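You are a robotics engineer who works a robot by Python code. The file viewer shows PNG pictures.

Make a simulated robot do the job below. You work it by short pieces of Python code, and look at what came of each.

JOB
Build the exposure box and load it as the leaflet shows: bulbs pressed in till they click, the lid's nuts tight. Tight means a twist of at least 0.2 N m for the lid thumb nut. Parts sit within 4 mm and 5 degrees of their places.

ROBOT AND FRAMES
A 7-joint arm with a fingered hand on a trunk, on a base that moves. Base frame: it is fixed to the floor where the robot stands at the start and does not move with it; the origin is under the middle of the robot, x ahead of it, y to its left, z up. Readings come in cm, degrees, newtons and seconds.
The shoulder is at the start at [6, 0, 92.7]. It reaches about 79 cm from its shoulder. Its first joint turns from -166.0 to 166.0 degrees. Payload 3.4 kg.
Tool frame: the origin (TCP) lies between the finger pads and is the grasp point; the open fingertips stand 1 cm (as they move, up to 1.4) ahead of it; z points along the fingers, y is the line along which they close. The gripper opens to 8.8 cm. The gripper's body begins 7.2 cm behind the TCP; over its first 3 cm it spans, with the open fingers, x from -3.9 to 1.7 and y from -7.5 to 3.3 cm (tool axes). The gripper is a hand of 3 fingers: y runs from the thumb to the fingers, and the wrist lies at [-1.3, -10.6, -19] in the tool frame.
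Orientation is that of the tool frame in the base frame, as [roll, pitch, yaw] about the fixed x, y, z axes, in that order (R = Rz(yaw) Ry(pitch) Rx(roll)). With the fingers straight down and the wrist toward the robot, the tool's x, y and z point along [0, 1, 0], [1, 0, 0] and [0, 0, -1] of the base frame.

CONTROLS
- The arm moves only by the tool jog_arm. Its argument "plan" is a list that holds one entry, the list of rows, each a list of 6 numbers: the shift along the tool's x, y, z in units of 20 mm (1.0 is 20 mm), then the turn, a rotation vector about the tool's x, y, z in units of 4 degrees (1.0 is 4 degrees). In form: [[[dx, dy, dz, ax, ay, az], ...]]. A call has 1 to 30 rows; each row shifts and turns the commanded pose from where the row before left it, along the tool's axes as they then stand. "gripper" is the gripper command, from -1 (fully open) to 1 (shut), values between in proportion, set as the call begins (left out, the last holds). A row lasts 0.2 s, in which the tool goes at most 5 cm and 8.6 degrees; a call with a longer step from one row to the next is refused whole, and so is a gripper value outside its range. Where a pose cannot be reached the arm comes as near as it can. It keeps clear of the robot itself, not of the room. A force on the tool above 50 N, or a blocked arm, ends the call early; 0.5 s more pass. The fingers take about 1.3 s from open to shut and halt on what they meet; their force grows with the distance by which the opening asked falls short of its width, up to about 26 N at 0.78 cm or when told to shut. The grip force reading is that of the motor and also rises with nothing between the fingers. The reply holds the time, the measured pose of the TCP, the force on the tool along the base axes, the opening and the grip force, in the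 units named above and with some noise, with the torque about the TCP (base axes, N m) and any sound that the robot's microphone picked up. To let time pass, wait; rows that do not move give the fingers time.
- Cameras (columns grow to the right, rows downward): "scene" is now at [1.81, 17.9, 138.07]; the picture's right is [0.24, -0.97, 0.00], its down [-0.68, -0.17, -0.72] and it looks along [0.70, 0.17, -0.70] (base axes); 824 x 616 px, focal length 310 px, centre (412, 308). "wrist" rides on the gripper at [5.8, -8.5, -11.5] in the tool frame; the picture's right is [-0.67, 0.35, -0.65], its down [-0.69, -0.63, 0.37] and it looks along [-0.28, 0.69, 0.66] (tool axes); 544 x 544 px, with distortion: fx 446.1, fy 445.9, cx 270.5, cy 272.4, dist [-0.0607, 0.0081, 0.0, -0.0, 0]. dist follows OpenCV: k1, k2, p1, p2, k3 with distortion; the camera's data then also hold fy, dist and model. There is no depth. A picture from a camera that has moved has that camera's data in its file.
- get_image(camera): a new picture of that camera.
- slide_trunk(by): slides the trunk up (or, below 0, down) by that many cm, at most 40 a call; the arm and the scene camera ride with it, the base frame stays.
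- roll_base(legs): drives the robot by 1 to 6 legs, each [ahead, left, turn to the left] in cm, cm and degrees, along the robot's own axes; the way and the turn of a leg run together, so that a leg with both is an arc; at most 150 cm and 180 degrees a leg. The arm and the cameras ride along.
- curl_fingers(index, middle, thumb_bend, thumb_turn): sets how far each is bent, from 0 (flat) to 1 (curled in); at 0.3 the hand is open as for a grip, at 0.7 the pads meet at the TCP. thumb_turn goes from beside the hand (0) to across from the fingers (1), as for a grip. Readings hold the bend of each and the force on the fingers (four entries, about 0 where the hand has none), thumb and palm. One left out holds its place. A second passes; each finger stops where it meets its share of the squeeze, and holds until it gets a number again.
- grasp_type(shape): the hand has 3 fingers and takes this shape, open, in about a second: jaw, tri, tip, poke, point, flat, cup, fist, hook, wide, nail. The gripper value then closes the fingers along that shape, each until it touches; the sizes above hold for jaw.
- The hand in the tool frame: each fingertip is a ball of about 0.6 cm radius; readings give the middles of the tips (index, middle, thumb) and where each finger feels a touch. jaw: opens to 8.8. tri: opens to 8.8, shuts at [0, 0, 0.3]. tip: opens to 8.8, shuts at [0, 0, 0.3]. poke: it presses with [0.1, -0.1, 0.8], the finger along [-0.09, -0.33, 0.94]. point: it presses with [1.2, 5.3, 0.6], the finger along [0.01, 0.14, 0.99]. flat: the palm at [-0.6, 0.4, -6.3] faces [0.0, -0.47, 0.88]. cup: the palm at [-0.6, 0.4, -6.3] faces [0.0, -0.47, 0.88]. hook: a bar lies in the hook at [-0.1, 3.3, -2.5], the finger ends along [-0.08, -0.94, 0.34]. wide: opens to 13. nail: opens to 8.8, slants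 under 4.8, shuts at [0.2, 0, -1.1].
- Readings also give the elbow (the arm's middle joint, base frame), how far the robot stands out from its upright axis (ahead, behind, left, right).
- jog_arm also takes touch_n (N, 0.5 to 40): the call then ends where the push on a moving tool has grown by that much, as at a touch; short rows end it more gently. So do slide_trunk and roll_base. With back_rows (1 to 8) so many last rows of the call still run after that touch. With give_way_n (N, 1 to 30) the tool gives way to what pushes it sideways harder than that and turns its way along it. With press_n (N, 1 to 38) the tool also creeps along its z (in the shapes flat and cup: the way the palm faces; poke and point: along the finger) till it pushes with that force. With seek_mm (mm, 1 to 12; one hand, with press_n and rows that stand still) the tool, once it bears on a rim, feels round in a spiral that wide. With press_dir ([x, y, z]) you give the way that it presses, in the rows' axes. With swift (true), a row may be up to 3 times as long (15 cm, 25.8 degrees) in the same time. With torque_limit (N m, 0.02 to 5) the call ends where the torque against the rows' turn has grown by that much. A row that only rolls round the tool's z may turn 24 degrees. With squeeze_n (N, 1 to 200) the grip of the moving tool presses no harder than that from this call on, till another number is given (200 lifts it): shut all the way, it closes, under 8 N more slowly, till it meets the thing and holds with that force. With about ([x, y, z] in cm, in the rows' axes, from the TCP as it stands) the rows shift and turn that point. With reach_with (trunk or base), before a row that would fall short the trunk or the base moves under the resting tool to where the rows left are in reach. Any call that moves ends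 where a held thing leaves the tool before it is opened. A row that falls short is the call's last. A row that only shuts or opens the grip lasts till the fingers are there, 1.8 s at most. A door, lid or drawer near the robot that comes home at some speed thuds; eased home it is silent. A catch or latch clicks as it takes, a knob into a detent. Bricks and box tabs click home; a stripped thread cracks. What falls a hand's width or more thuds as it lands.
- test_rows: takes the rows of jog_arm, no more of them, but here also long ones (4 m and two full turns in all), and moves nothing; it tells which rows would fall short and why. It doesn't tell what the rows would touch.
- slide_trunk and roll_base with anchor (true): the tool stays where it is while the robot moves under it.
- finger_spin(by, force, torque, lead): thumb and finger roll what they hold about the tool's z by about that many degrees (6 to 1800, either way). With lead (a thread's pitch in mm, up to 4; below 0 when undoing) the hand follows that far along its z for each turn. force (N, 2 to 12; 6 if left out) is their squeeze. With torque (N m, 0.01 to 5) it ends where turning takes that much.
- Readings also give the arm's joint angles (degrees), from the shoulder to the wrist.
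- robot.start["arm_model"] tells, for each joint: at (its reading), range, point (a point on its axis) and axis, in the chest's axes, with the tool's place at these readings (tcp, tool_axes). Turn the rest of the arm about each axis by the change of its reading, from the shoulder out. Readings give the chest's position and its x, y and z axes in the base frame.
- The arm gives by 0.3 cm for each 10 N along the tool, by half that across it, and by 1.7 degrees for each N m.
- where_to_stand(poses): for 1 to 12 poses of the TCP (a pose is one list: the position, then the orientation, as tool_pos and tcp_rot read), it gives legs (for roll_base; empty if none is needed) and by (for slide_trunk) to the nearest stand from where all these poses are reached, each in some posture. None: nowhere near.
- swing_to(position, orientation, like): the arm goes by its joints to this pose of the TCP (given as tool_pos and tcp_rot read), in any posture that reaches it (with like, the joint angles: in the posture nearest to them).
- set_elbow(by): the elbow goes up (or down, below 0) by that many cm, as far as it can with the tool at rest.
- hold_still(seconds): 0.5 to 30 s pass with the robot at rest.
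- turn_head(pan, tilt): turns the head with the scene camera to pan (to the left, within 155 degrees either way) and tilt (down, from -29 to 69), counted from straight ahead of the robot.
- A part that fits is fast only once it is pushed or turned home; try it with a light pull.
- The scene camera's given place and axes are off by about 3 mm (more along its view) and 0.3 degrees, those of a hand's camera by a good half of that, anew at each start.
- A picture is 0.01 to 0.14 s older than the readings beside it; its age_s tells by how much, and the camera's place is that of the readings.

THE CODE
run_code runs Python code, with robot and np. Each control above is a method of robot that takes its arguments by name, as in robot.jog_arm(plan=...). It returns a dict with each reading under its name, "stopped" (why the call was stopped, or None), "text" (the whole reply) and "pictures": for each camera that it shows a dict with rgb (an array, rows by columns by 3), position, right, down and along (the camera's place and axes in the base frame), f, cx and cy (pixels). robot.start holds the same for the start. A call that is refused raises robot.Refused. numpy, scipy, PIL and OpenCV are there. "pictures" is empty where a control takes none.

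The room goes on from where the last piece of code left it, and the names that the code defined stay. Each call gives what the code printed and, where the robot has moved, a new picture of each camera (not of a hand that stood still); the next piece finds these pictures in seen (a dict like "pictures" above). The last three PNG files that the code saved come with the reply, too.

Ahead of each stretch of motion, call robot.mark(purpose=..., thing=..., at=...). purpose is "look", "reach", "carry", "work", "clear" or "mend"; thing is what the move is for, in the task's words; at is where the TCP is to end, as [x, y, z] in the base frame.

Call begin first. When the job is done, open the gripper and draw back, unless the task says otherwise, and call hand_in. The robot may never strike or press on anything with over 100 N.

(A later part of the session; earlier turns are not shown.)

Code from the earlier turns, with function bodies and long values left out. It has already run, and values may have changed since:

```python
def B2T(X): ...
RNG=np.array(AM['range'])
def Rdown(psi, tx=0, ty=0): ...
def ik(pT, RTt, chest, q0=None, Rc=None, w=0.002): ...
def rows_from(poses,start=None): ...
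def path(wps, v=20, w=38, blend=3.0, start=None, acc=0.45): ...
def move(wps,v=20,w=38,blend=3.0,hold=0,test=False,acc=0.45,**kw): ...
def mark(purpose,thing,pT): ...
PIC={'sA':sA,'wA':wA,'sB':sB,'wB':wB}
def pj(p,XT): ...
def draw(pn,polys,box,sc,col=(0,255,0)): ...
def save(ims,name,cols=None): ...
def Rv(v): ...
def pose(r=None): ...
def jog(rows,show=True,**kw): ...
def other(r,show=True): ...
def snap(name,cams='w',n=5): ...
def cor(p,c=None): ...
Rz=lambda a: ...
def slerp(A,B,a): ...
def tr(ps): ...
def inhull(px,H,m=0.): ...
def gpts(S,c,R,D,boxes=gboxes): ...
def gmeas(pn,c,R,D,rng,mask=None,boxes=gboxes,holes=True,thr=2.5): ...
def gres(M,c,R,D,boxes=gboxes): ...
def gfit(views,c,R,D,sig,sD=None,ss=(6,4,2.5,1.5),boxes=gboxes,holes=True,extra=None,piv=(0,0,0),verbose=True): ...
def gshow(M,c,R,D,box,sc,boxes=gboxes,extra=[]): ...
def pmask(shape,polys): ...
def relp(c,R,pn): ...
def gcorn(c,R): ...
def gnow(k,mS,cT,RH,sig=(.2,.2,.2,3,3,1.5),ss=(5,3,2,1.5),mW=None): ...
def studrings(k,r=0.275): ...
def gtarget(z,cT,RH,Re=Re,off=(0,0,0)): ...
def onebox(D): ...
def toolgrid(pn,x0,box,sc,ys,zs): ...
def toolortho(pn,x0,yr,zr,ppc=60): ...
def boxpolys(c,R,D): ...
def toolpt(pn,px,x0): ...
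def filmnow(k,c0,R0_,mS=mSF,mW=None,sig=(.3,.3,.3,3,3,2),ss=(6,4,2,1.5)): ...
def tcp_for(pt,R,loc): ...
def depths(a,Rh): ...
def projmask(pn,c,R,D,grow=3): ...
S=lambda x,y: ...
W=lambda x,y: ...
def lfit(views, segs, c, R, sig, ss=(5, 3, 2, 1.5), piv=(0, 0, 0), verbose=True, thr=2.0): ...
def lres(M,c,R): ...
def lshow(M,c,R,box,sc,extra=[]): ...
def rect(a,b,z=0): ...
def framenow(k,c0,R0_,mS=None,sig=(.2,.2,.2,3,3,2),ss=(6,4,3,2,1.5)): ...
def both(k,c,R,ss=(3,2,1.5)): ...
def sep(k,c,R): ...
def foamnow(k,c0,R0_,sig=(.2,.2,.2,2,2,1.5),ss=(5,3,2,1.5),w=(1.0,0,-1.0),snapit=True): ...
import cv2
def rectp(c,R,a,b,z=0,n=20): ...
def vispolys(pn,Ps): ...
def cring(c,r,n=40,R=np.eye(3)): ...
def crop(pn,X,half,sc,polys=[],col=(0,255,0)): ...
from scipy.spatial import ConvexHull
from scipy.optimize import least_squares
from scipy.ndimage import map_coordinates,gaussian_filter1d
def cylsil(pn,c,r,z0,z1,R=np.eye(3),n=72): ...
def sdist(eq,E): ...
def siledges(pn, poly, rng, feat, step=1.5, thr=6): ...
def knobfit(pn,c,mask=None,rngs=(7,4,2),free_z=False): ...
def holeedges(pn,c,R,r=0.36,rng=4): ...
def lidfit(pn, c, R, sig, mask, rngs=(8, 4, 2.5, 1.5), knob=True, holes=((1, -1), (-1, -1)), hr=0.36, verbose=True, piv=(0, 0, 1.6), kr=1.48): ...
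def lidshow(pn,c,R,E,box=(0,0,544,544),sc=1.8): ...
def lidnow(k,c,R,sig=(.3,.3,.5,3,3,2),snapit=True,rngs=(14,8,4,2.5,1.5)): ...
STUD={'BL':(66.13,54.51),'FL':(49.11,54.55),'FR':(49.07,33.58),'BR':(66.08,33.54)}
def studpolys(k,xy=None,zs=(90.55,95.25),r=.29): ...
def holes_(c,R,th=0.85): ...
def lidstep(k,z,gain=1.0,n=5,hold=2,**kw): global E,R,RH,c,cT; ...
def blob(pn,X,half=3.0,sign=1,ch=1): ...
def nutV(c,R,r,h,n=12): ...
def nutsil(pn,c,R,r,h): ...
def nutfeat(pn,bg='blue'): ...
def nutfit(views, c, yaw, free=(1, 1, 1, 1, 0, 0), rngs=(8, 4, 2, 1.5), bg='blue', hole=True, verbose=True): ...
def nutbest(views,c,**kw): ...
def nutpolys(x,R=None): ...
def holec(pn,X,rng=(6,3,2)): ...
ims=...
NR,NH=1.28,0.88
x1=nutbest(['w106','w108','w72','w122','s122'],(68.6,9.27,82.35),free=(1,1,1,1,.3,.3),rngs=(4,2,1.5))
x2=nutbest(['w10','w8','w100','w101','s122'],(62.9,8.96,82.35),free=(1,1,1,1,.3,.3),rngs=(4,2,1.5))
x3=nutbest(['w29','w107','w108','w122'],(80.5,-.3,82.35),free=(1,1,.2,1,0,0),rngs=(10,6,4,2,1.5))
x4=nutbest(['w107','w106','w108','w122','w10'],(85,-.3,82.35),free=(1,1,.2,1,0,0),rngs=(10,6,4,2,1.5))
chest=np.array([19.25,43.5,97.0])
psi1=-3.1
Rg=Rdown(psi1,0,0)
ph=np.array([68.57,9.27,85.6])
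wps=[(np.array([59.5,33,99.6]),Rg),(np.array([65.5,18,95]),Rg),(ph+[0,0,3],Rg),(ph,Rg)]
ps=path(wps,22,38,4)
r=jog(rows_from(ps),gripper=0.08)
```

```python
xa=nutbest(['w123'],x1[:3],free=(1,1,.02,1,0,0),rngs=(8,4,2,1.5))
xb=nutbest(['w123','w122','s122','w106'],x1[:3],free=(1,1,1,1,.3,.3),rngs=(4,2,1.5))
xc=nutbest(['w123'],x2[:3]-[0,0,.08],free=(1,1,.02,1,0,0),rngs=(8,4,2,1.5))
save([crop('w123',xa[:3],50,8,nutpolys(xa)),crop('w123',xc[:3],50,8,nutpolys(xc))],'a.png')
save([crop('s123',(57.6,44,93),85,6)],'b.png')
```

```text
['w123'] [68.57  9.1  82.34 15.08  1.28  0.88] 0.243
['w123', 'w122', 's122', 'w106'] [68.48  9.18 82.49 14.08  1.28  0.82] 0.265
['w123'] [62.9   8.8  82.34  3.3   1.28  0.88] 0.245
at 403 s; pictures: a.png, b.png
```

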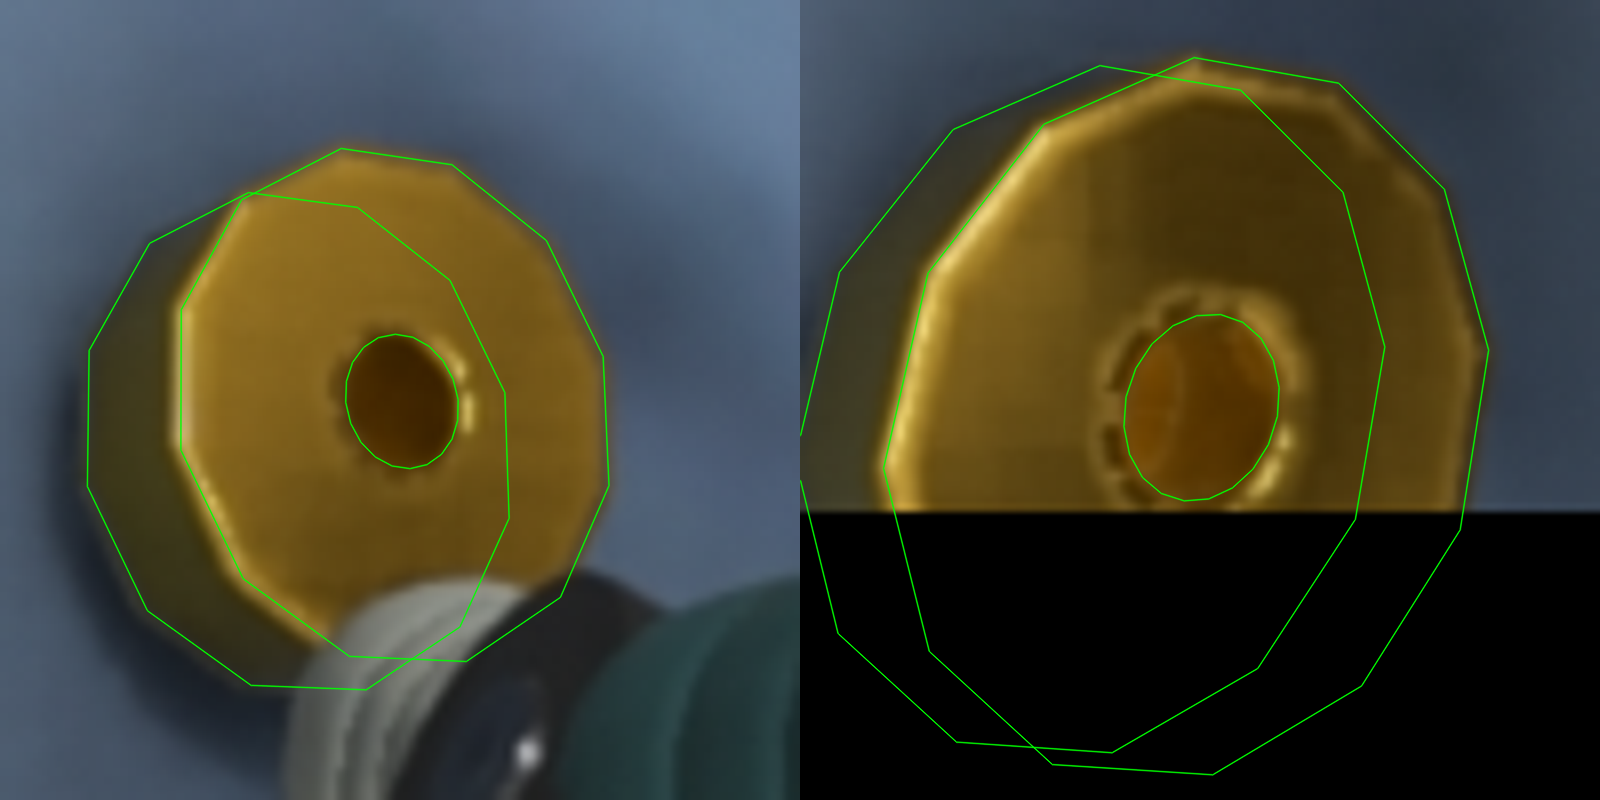

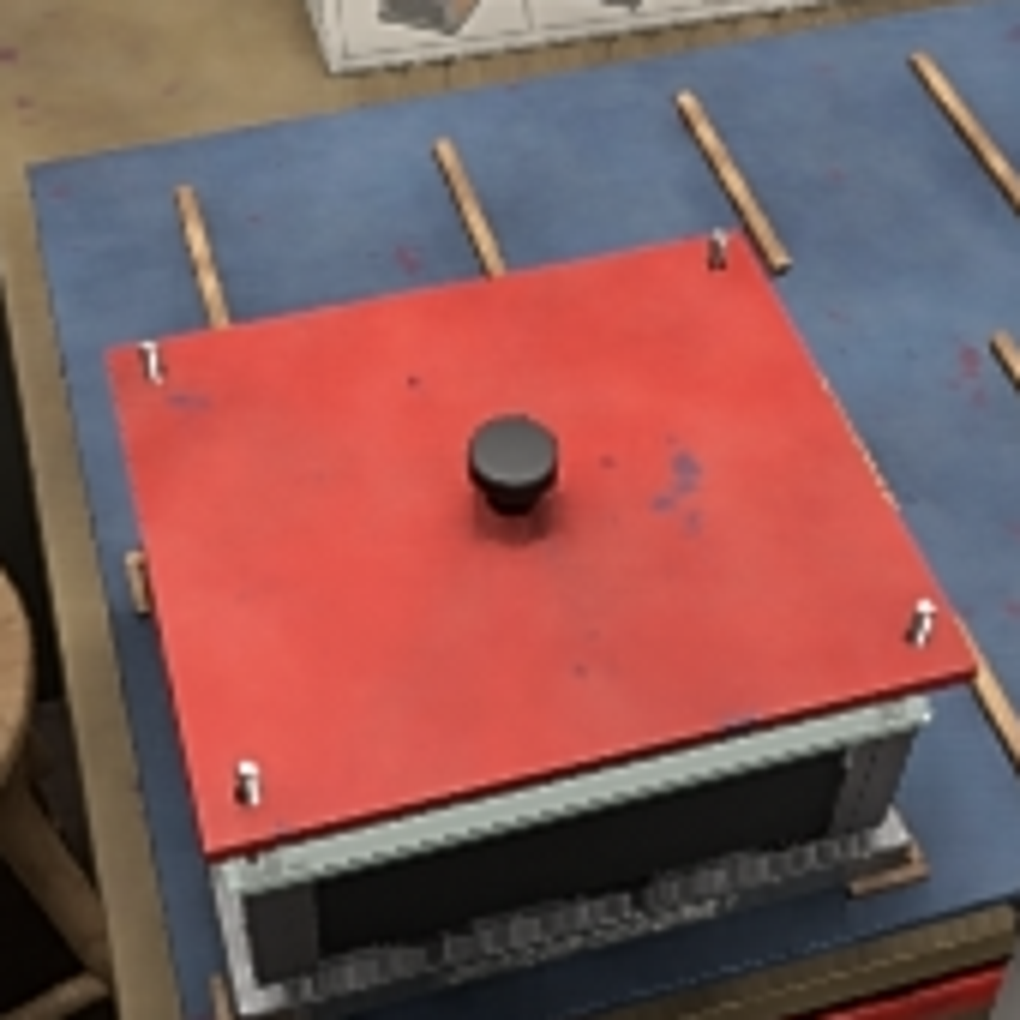

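```python
def nutgrab(xy,psi,k,z=82.3,sq=8):
    Rg=Rdown(psi,0,0);pg=np.r_[xy,z]-Rg@[0.05,-0.08,0]
    mark('reach','lid thumb nut',pg)
    r=move([(pg+[0,0,1.2],Rg),(pg,Rg)],v=7,acc=.3,blend=1,touch_n=3)
    if not r['stopped']: r=jog([[0]*6]*3,gripper=1,squeeze_n=sq)
    print(r['fingertips'],r.get('touch'));snap(k,'ws',3);return r
r=nutgrab((68.52,9.15),-0.5,'124')
p,Rt=pose()
save([crop('w124',p,70,7,nutpolys(np.r_[68.52,9.15,82.42,14.5,1.28,.85]))],'a.png')
```

```text
t=405.4 p=[68.7   9.14 82.14] psi=-0.7 z=[0.002, -0.002, -1.0] F=[0.3 0.3 0.2] T=[-0.   -0.04 -0.01] w=4.04 gf=0.0 ff=[0.0, 0.0, 0.0, 0.0, 0.0, 0.0] q=[36, 42, -17, 80, 57, 45, -82]  
   joints allow a turn about the tool's z of: [140.0, -50.0]
   est [68.62  9.12 82.23] psi -0.57 innov [ 0.05  0.06 -0.17] [-0.11 -0.14  0.18]
t=407.2 p=[68.69  9.14 82.14] psi=-0.7 z=[0.002, -0.002, -1.0] F=[ 0.6  0.2 -0.4] T=[ 0.    0.01 -0.01] w=1.96 gf=7.9 ff=[7.5, 0.1, 0.1, 0.0, 7.5, 0.0] q=[36, 42, -17, 80, 57, 45, -82]  
   mean force: [-0.05, 0.08, 0.26] | touch: [[0.07, 0.99, 0.3], -, [0.11, -1.4, 0.15]] | joints allow a turn about the tool's z of: [140.0, -50.0]
   est [68.63  9.13 82.2 ] psi -0.60 innov [ 0.02  0.03 -0.1 ] [-0.06 -0.09  0.1 ]
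[[0.02, 1.39, 0.29], [-0.78, -0.32, -4.49], [0.05, -1.82, 0.22]] [[0.07, 0.99, 0.3], None, [0.11, -1.4, 0.15]]
at 407 s; pictures: scene, wrist, a.png
```

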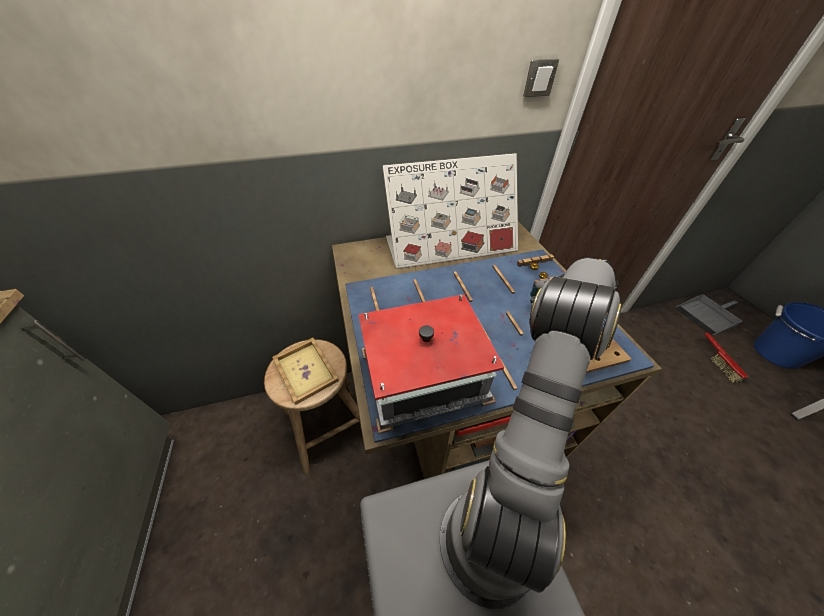

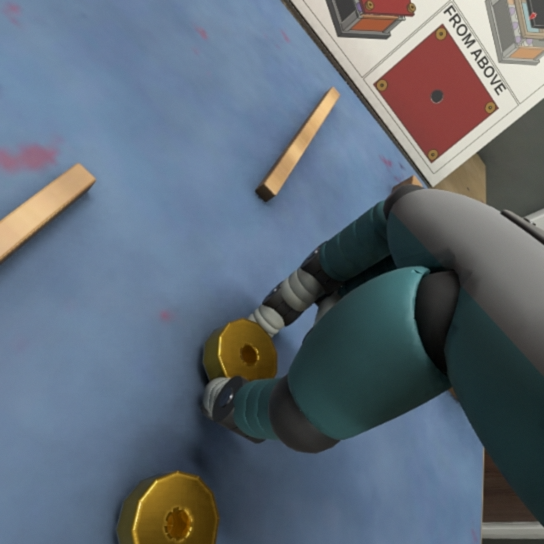

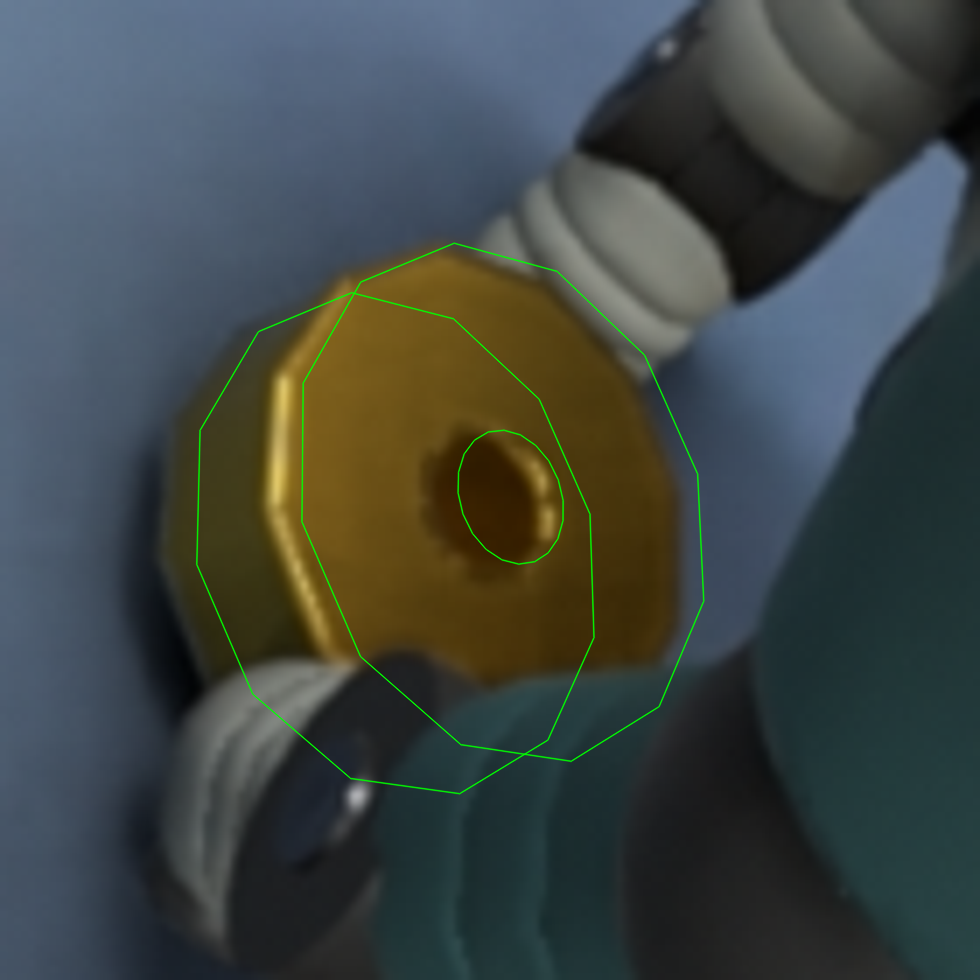

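```python
mN=pmask((544,544),[[(200,388),(212,376),(232,372),(246,376),(272,374),(284,372),(290,330),(330,330),(330,450),(200,450)],[(244,318),(262,295),(292,315),(272,342),(260,328)]])
def nutnow(k,cT,RH,bg,sig=(.25,.25,.2,4,6,8),rngs=(8,4,2.5,1.5),snapit=True,show=True,yprior=True,r=None,h=0.85,hr=0.385):
    # nut top centre cT and axes RH in the tool frame
    if snapit: snap(k,'ws',3)
    pn='w'+k;p=cor(PIC[pn]);pt,Rt=PIC[pn]['tool'];sg=np.array(sig,float);x=np.zeros(6);r=r or NR
    ft=np.array(PIC[pn]['r']['fingertips']);ym=(ft[0,1]+ft[2,1])/2
    def mk(x): Rn=Rv(x[3:])@RH;mid=cT-RH[:,2]*h/2+x[:3];return mid+Rn[:,2]*h/2,Rn
    W=lambda x:(lambda c,R:(pt+Rt@c,Rt@R))(*mk(x))
    inm=lambda E:mN[E[:,1].astype(int).clip(0,543),E[:,0].astype(int).clip(0,543)]==0
    I=p['rgb'].astype(float);F=nutfeat(pn,bg);C=B2T(p['position'])
    for rng in rngs:
        c,R=W(x);E=siledges(pn,nutsil(pn,c,R,r,h)[1],rng,F,step=1,thr=8);E=E[inm(E)]
        top=pj(p,nutV(c,R,r,h)[:12]);Et=siledges(pn,top,min(rng,4),-I[...,0],step=1,thr=12);Et=Et[inm(Et)&(sdist(nutsil(pn,c,R,r,h)[0],Et)<-5)]
        Eh=holeedges(pn,c,R,hr,min(rng,3)) if rng<5 else np.zeros((0,2))
        def parts(x):
            c,R=W(x);H=ConvexHull(pj(p,nutV(c,R,r,h)[:12]))
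            return [sdist(nutsil(pn,c,R,r,h)[0],E),sdist(H.equations,Et),.4*sdist(cylsil(pn,c,hr,0,1e-4,R,24)[0],Eh)]
        rob=lambda e:np.sign(e)*1.2*np.sqrt(np.log1p((e/1.2)**2))
        def f(z):
            c,R=mk(z*sg);return np.r_[rob(np.concatenate(parts(z*sg))/max(.5,rng/3))/2.5,z,((c-R[:,2]*h/2)[1]-ym)/(.06 if yprior else 5)]
        so=least_squares(f,x/sg);x=so.x*sg
    c,R=mk(x);cw,Rw=W(x);sd=np.sqrt(np.diag(np.linalg.inv(so.jac.T@so.jac)))*sg
    print('nut in hand top',c,'axis',R[:,2].round(3).tolist(),'ym %.2f'%ym,[(len(e),round(float(np.median(e)),2),round(float(np.median(abs(e))),2)) for e in parts(x) if len(e)],'sd',sd,'\n   world top',cw,'axis',Rw[:,2].round(3).tolist(),'hub',cw-Rw[:,2]*1.35)
    if show:
        V=nutV(cw,Rw,r,h);box=np.array([175,285,315,425]);im=draw(pn,[np.r_[V[:12],V[:1]],np.r_[V[12:],V[12:13]],cring(cw,hr,20,Rw)],box,7,(255,255,0))
        for e in (np.r_[E,Et,Eh]+.5-box[:2])*7-.5: cv2.circle(im,tuple(e.round().astype(int).tolist()),2,(0,255,0),-1)
        save([im,draw(pn,[],box,7)],'a.png')
    return c,R
p,Rt=pose();cN,RN=Rt.T@(np.array([68.42,9.22,82.36])-p),Rt.T@Rz(14.5)
cN,RN=nutnow('124',cN,RN,'blue',snapit=False)
```

```text
nut in hand top [ 0.08 -0.16 -0.11] axis [0.014, -0.008, -1.0] ym -0.22 [(112, -0.12, 0.19), (45, 0.05, 0.07), (45, -0.35, 0.35)] sd [0.02 0.04 0.05 0.88 0.76 1.35] 
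   world top [68.47  9.22 82.31] axis [-0.009, 0.016, 1.0] hub [68.48  9.2  80.96]
at 407 s; pictures: a.png
```

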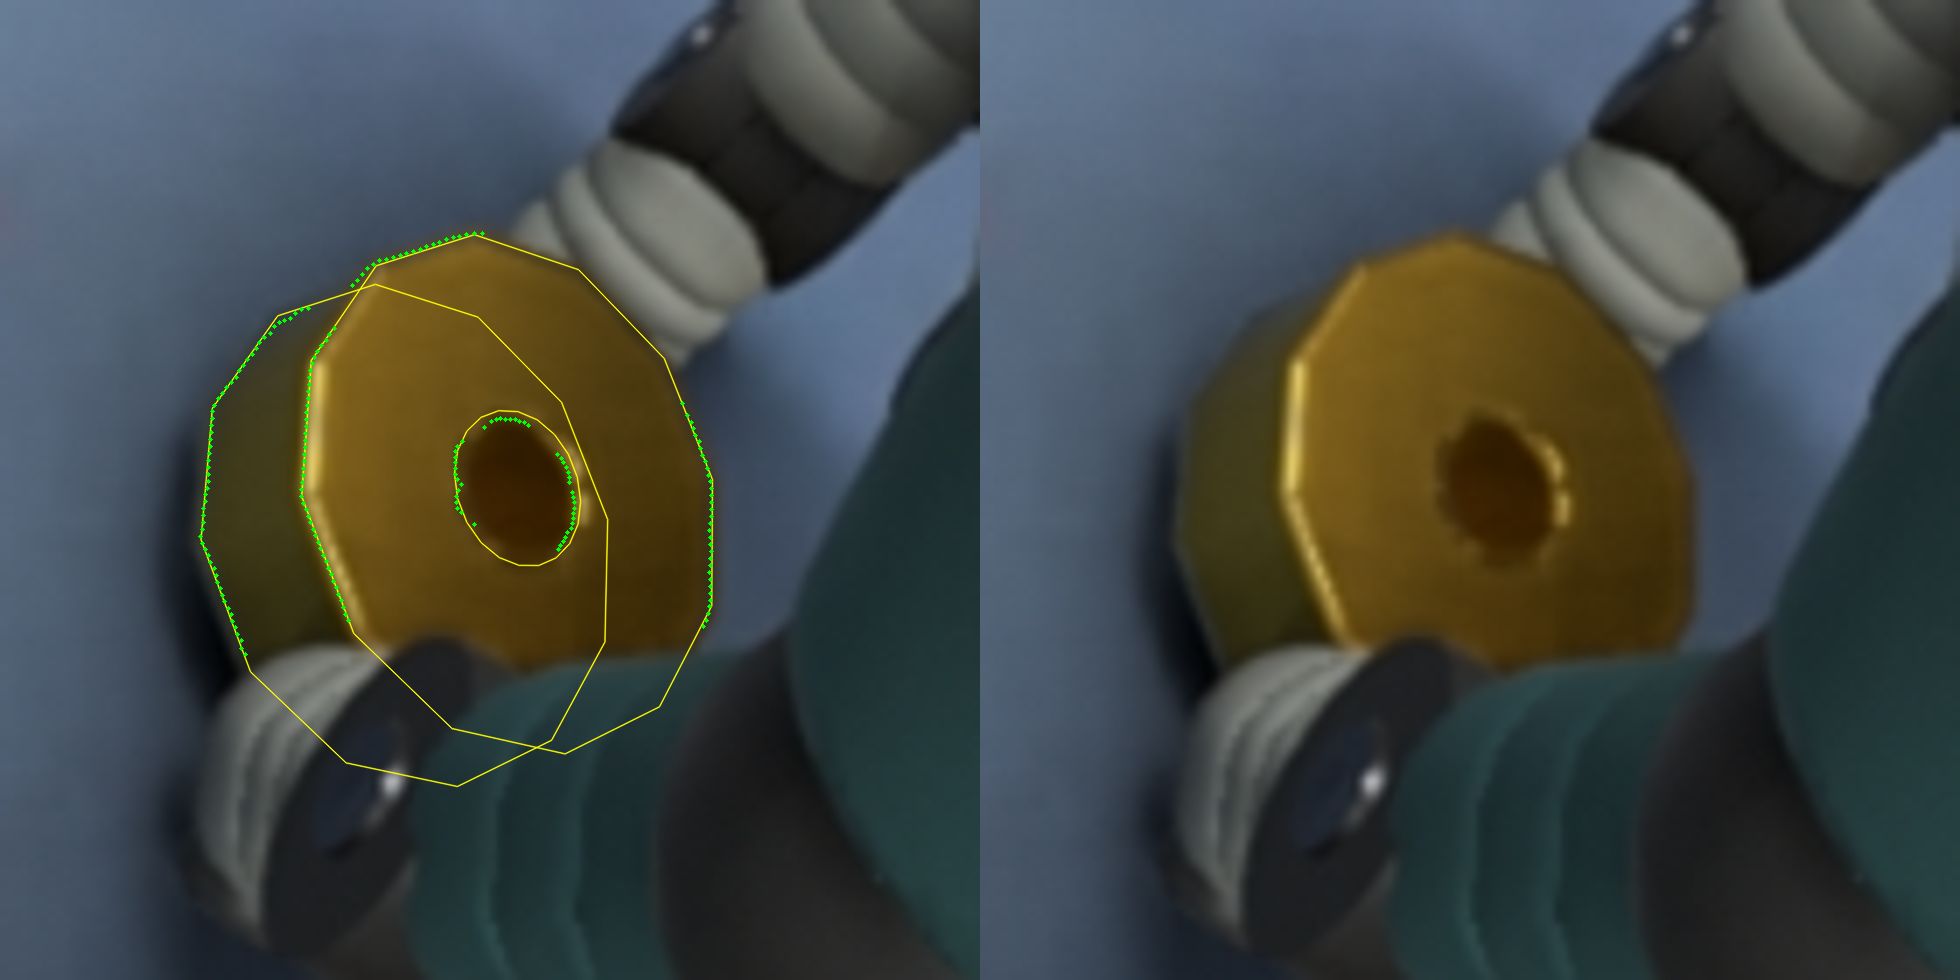

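```python
def nuttool(k,psi,zhub,cN,RN,xy=None,level=True):
    R0=Rdown(psi,0,0)
    if level:
        a=R0@RN[:,2];ax=np.cross(a,[0,0,1.]);R0=Rv(np.degrees(np.arcsin(np.linalg.norm(ax)))*ax/(np.linalg.norm(ax)+1e-12))@R0
    hub=cN-RN[:,2]*1.35;return np.r_[STUD[k] if xy is None else xy,zhub]-R0@hub,R0
pt,Rt2=nuttool('BL',0,96.6,cN,RN,level=False);p0,R0=pose()
wps=[(p0+[0,0,3],R0),(np.array([68.3,20,95]),Rt2),(np.array([67.6,30,99.2]),Rt2),(np.array([pt[0],pt[1]-1.5,99.2]),Rt2),(pt,Rt2)]
ps=path(wps,20,38,4,acc=.6);print(len(ps),tr(ps))
mark('carry','lid thumb nut',pt)
r=jog(rows_from(ps))
cN,RN=nutnow('125',cN,RN,'red')
save([crop('w125',(*STUD['BL'],95),70,7,studpolys('BL',zs=(93.95,95.25)))],'b.png')
```

```text
17 every row is in reach
t=411.6 p=[66.08 54.61 98.01] psi=0.2 z=[-0.004, 0.005, -1.0] F=[0.2 0.  0.1] T=[ 0.   -0.02 -0.04] w=2.05 gf=7.9 ff=[7.0, 0.1, 0.0, 0.0, 7.0, 0.0] q=[-6, -5, 12, 113, -15, 38, 26]  
   touch: [[0.02, 0.94, 0.28], -, [-0.05, -1.41, 0.2]] | joints allow a turn about the tool's z of: [120.0, -140.0]
   est [66.12 54.52 97.93] psi 0.14 innov [-0.24  0.11  0.14] [ 0.19  0.24 -0.2 ]
nut in hand top [ 0.03 -0.18 -0.13] axis [0.042, 0.05, -0.998] ym -0.22 [(15, -0.06, 0.13), (43, 0.01, 0.08), (29, -0.16, 0.16)] sd [0.04 0.05 0.08 1.6  1.47 2.32] 
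   world top [65.94 54.55 98.07] axis [0.052, 0.039, 0.998] hub [65.87 54.5  96.72]
at 412 s; pictures: scene, wrist, a.png, b.png
```

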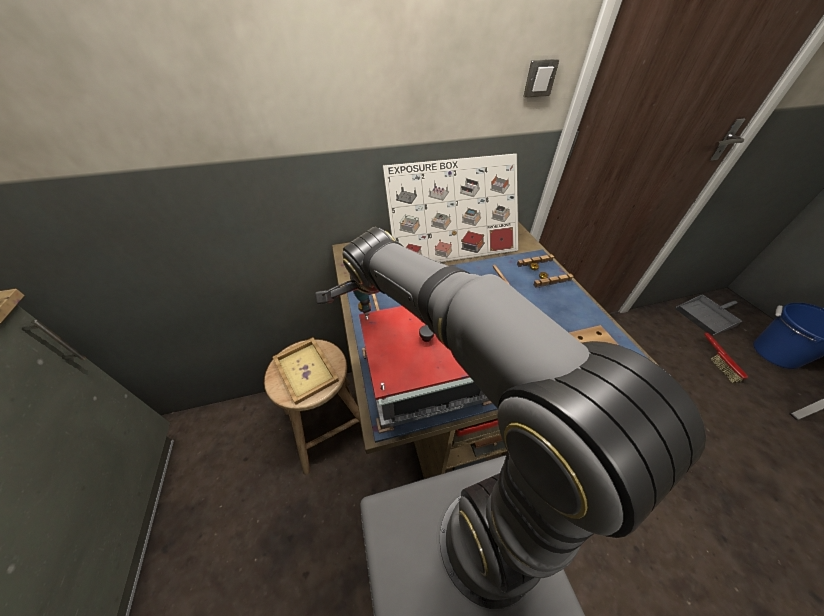

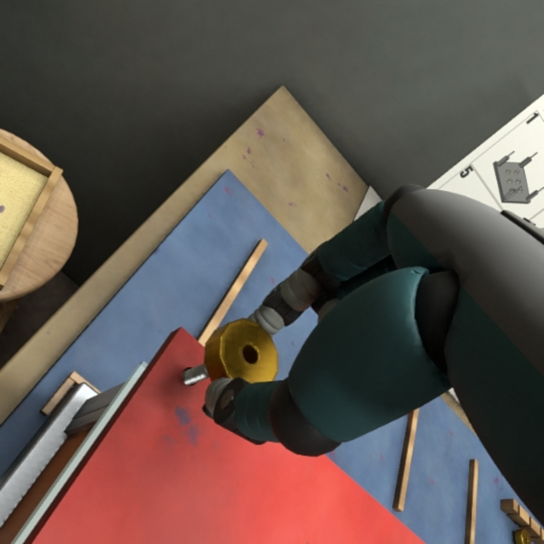

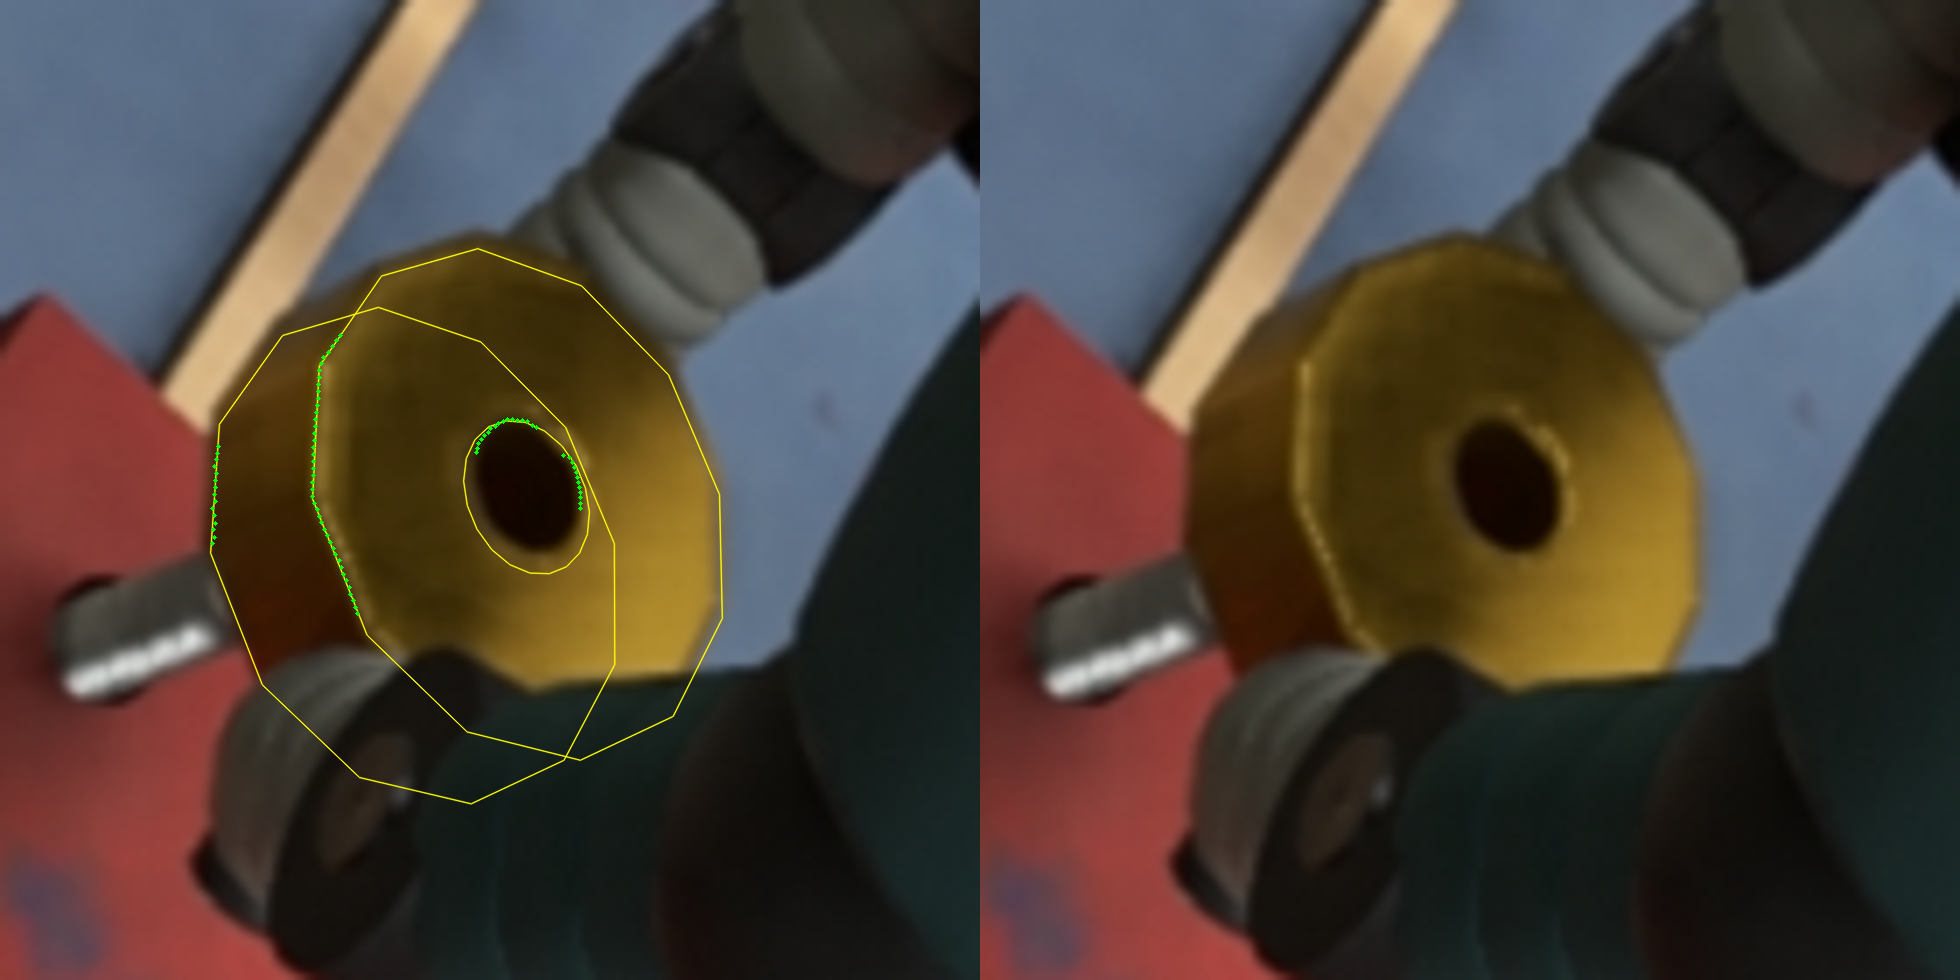

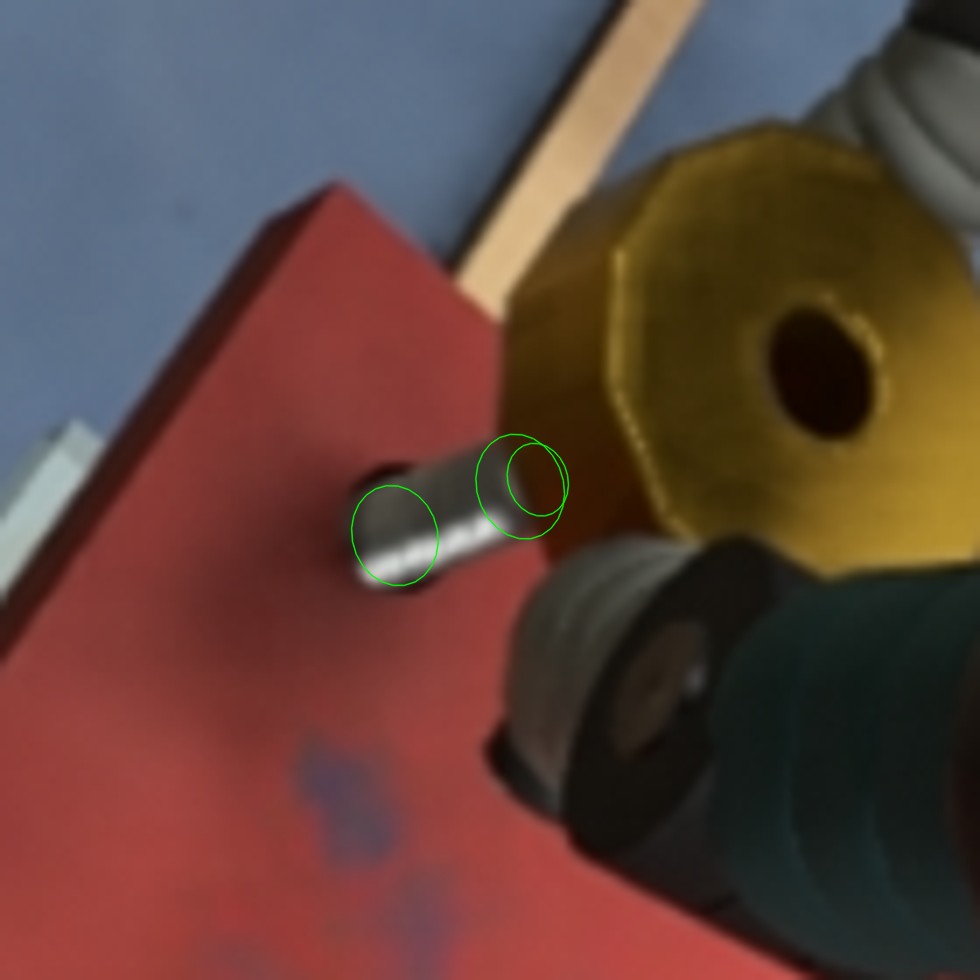

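```python
_sil0=siledges
def siledges(pn,poly,rng,feat,step=1.5,thr=6):
    if feat is not None and feat.ndim==2: return _sil0(pn,poly,rng,feat,step,thr)
    P=np.r_[poly,poly[:1]];s=np.r_[0,np.cumsum(np.linalg.norm(np.diff(P,axis=0),axis=1))];t=np.arange(0,s[-1],step)
    f=lambda t:np.c_[np.interp(t%s[-1],s,P[:,0]),np.interp(t%s[-1],s,P[:,1])]
    a=f(t);d=f(t+1)-f(t-1);d/=np.linalg.norm(d,axis=1,keepdims=True);n=np.c_[d[:,1],-d[:,0]];n*=np.sign(((a-poly.mean(0))*n).sum(1))[:,None]
    ds=np.arange(-rng-1.5,rng+1.51,.25);Q=a[:,None]+ds[None,:,None]*n[:,None]
    I=np.stack([map_coordinates(feat[...,k],[Q[...,1],Q[...,0]],order=1,mode='nearest') for k in range(feat.shape[2])],-1)
    g=np.linalg.norm(gaussian_filter1d(I,2,axis=1,order=1,mode='nearest')*4,axis=2)*np.exp(-.25*(ds/rng)**2);g[:,abs(ds)>rng]=0
    k=g.argmax(1).clip(1,len(ds)-2);i=np.arange(len(k));y0,y1,y2=g[i,k-1],g[i,k],g[i,k+1];dd=ds[k]+.25*np.clip(.5*(y0-y2)/(y0-2*y1+y2-1e-9),-1,1);ok=(y1>thr)&(abs(dd)<rng-.2)
    return (a+dd[:,None]*n)[ok]
_nf0=nutfeat
def nutfeat(pn,bg='blue'):
    if bg=='any': return cor(PIC[pn])['rgb'].astype(float)*[.8,.8,1.6]
    return _nf0(pn,bg)
def studfit(pn,xy,ztop=93.95,mask=None,rngs=(7,4,2.5,1.5),nut=None,rs=0.3,name='b.png'):
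    p=cor(PIC[pn]);I=p['rgb'].astype(float);F=I[...,0]-(I[...,1]+I[...,2])/2;x=np.r_[xy,rs];x0=x.copy()
    for rng in rngs:
        eq,po=cylsil(pn,(x[0],x[1],0),x[2],ztop,95.27);E=siledges(pn,po,rng,F,step=.7,thr=6)
        E=E[mN[E[:,1].astype(int).clip(0,543),E[:,0].astype(int).clip(0,543)]==0]
        if nut is not None: E=E[sdist(nutsil(pn,*nut,NR,.85)[0],E)>2]
        E=E[sdist(cylsil(pn,(x[0],x[1],ztop),.37,0,1e-4)[0],E)>1.0]
        Eh=siledges(pn,cylsil(pn,(x[0],x[1],ztop),.37,0,1e-4)[1],rng,F,step=.7,thr=6);Eh=Eh[sdist(cylsil(pn,(x[0],x[1],0),x[2]+.02,ztop+.35,95.27)[0],Eh)>0]
        x=least_squares(lambda y:np.r_[sdist(cylsil(pn,(y[0],y[1],0),y[2],ztop,95.27)[0],E),.3*sdist(cylsil(pn,(y[0],y[1],ztop),.36,0,1e-4)[0],Eh),(y-x0)/[.3,.3,.02]],x,loss='cauchy',f_scale=.7).x
    a=np.atleast_2d(pj(p,np.r_[x[:2],94.8]))[0].round().astype(int);box=np.r_[a-35,a+35]
    im=draw(pn,[cring((x[0],x[1],z),x[2],24) for z in (ztop,95.27)]+[cring((x[0],x[1],95.42),.2,24),cring((x[0],x[1],ztop),.36,24)],box,12,(255,255,0))
    for e in (np.r_[E,Eh]+.5-box[:2])*12-.5: cv2.circle(im,tuple(e.round().astype(int).tolist()),2,(0,255,0),-1)
    save([im],name);print('stud',x,len(E),len(Eh));return x[:2]
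cN,RN=nutnow('125',np.array([0.08,-0.16,-0.11]),Rdown(-.6,0,0).T@Rz(14.5),'any',snapit=False,rngs=(5,3,2,1.5),hr=.35)
p,Rt=pose();sx=studfit('w125',STUD['BL'],nut=(p+Rt@cN,Rt@RN))
```

```text
nut in hand top [ 0.15 -0.27 -0.32] axis [-0.002, 0.008, -1.0] ym -0.22 [(119, 0.14, 0.15), (46, -0.11, 0.13), (68, -0.27, 0.27)] sd [0.02 0.04 0.05 0.84 0.72 1.3 ] 
   world top [65.85 54.67 98.25] axis [0.011, -0.005, 1.0] hub [65.83 54.68 96.9 ]
stud [66.16 54.5   0.29] 31 53
at 412 s; pictures: a.png, b.png
```

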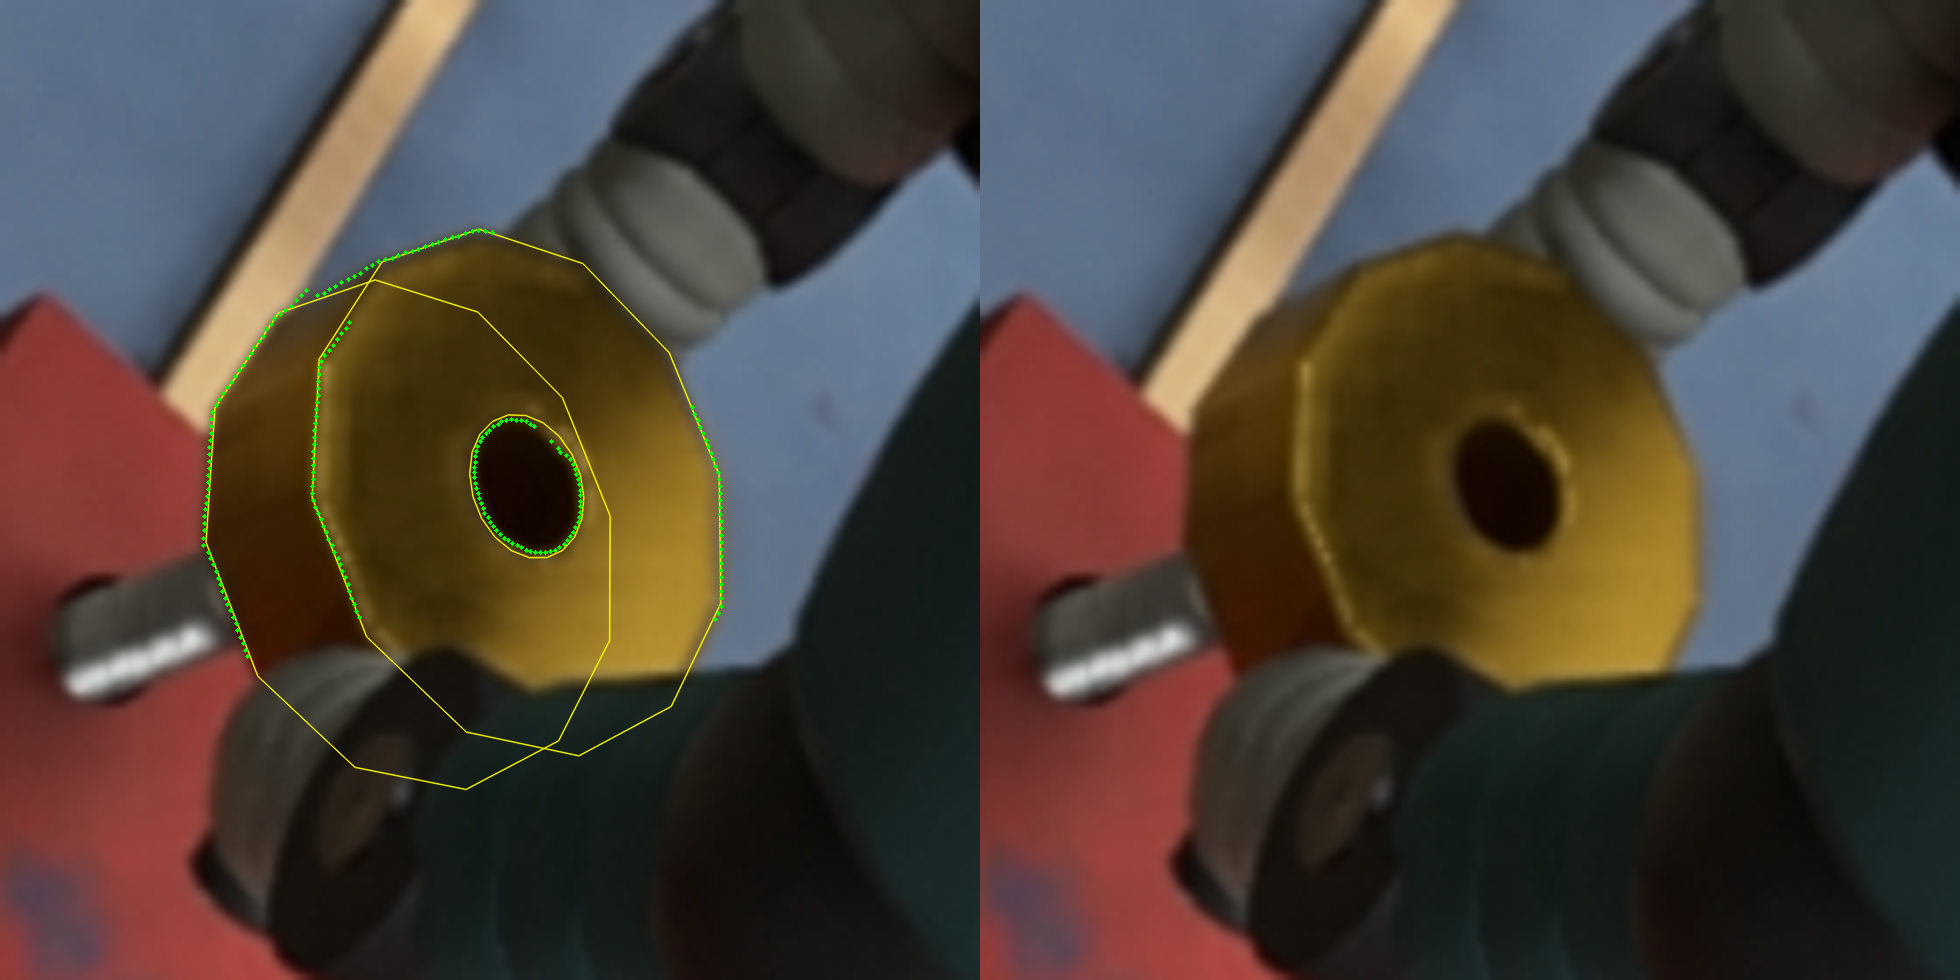

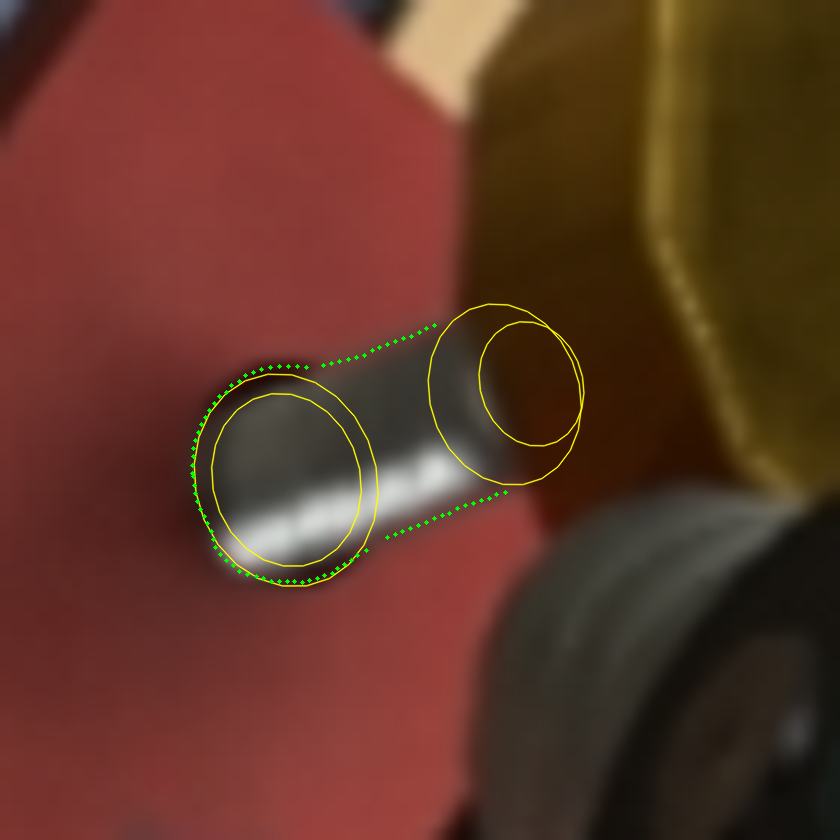

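```python
NR=1.297
cN,RN=nutnow('125',np.array([0.08,-0.18,-0.18]),Rdown(-.6,0,0).T@Rz(14.5),'any',snapit=False,rngs=(5,3,2,1.5),hr=.33,show=False)
STUD['BL']=(66.15,54.50)
RNl=RN.copy()
p0,R0=pose()
pt=np.r_[STUD['BL'],95.85]-Rdown(0,0,0)@(cN+[0,0,1.35]);Rt2=Rdown(0,0,0);print(pt)
mark('carry','lid thumb nut',pt-[0,0,.8])
ps=[(p0+(pt-p0)*[.6,.6,.35],slerp(R0,Rt2,.6)),(p0+(pt-p0)*[1,1,.75],Rt2)]+[(pt-[0,0,h],Rt2) for h in (0,.15,.3,.42,.54,.66,.78,.9,1.05,1.2,1.4,1.6)]
r=jog(rows_from(ps),touch_n=2)
cN2,RN2=nutnow('126',cN,RN,'any',rngs=(6,4,2.5,1.5),hr=.33)
print(r['text'])
```

```text
nut in hand top [ 0.11 -0.24 -0.27] axis [-0.007, 0.017, -1.0] ym -0.22 [(118, 0.07, 0.11), (46, -0.1, 0.13), (68, -0.03, 0.08)] sd [0.02 0.04 0.05 0.83 0.72 1.29] 
   world top [65.88 54.64 98.2 ] axis [0.019, -0.01, 1.0] hub [65.85 54.65 96.85]
[66.39 54.39 96.93]
t=413.9 p=[66.49 54.2  96.71] psi=0.2 z=[-0.004, 0.005, -1.0] F=[-0.9 -0.4  1.6] T=[ 0.02  0.03 -0.01] w=2.10 gf=7.9 ff=[7.3, 0.0, 0.1, 0.0, 7.7, 0.1] q=[-6, -4, 11, 114, -16, 35, 27] 
   STOP: stopped in row 9: the force on the tool changed by as much as was asked; the commanded pose now lies on the row's line, as far along as the tool got 
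   touch: [[-0.07, 1.01, 0.34], -, [-0.03, -1.35, 0.2]] | joints allow a turn about the tool's z of: [120.0, -150.0] | stopped in row 9: the force on the tool changed by as much as was asked; the commanded pose now lies on the row's line, as far along as the tool got
   est [66.49 54.18 96.62] psi 0.20 innov [ 0.1  -0.21  1.29] [ 0.12  0.24 -0.19]
nut in hand top [ 0.01 -0.19 -0.25] axis [-0.08, 0.033, -0.996] ym -0.22 [(111, -0.04, 0.11), (38, 0.04, 0.07), (60, -0.1, 0.11)] sd [0.02 0.04 0.05 0.86 0.73 1.4 ] 
   world top [66.29 54.19 96.88] axis [0.036, -0.084, 0.996] hub [66.25 54.3  95.53]
time: 413.9
tool_pos: [50.07, 69.65, 96.71]
tcp_rot: [-179.8, -0.3, 105.3]
contact_force: [-0.8, -0.6, 1.6]
ft_torque: [0.01, 0.03, -0.01]
grip_width: 2.1
gripper_force: 7.9
shape: tip
bend: [0.63, 1.0, 0.59, 1.0]
finger forces: [7.3, 0.0, 0.1, 0.0, 7.7, 0.1]
fingertips: [[0.02, 1.39, 0.29], [-0.75, -0.22, -4.91], [-0.11, -1.82, 0.22]]
touch: [[-0.07, 1.01, 0.34], -, [-0.03, -1.35, 0.2]]
joint angles: [-5.5, -4.1, 11.4, 114.5, -15.7, 34.8, 26.8]
elbow: [14.7, 50.0, 123.23]
joints allow a turn about the tool's z of: [120.0, -150.0]
trunk travel left (down, up): [-44.3, 14.7]
robot x, y, heading: [7.09, 47.09, 14.7]
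stands out: [50.6, 26.7, 28.0, 27.4]
chest position: [7.37, 47.11, 97.09]
chest axes: [[0.967, 0.2549, 0.0006], [-0.2549, 0.967, -0.0006], [-0.0008, 0.0004, 1.0]]
head pan, tilt: [-15.0, 46.0]
stopped in row 9: the force on the tool changed by as much as was asked; the commanded pose now lies on the row's line, as far along as the tool got
at 414 s; pictures: scene, wrist, a.png
```

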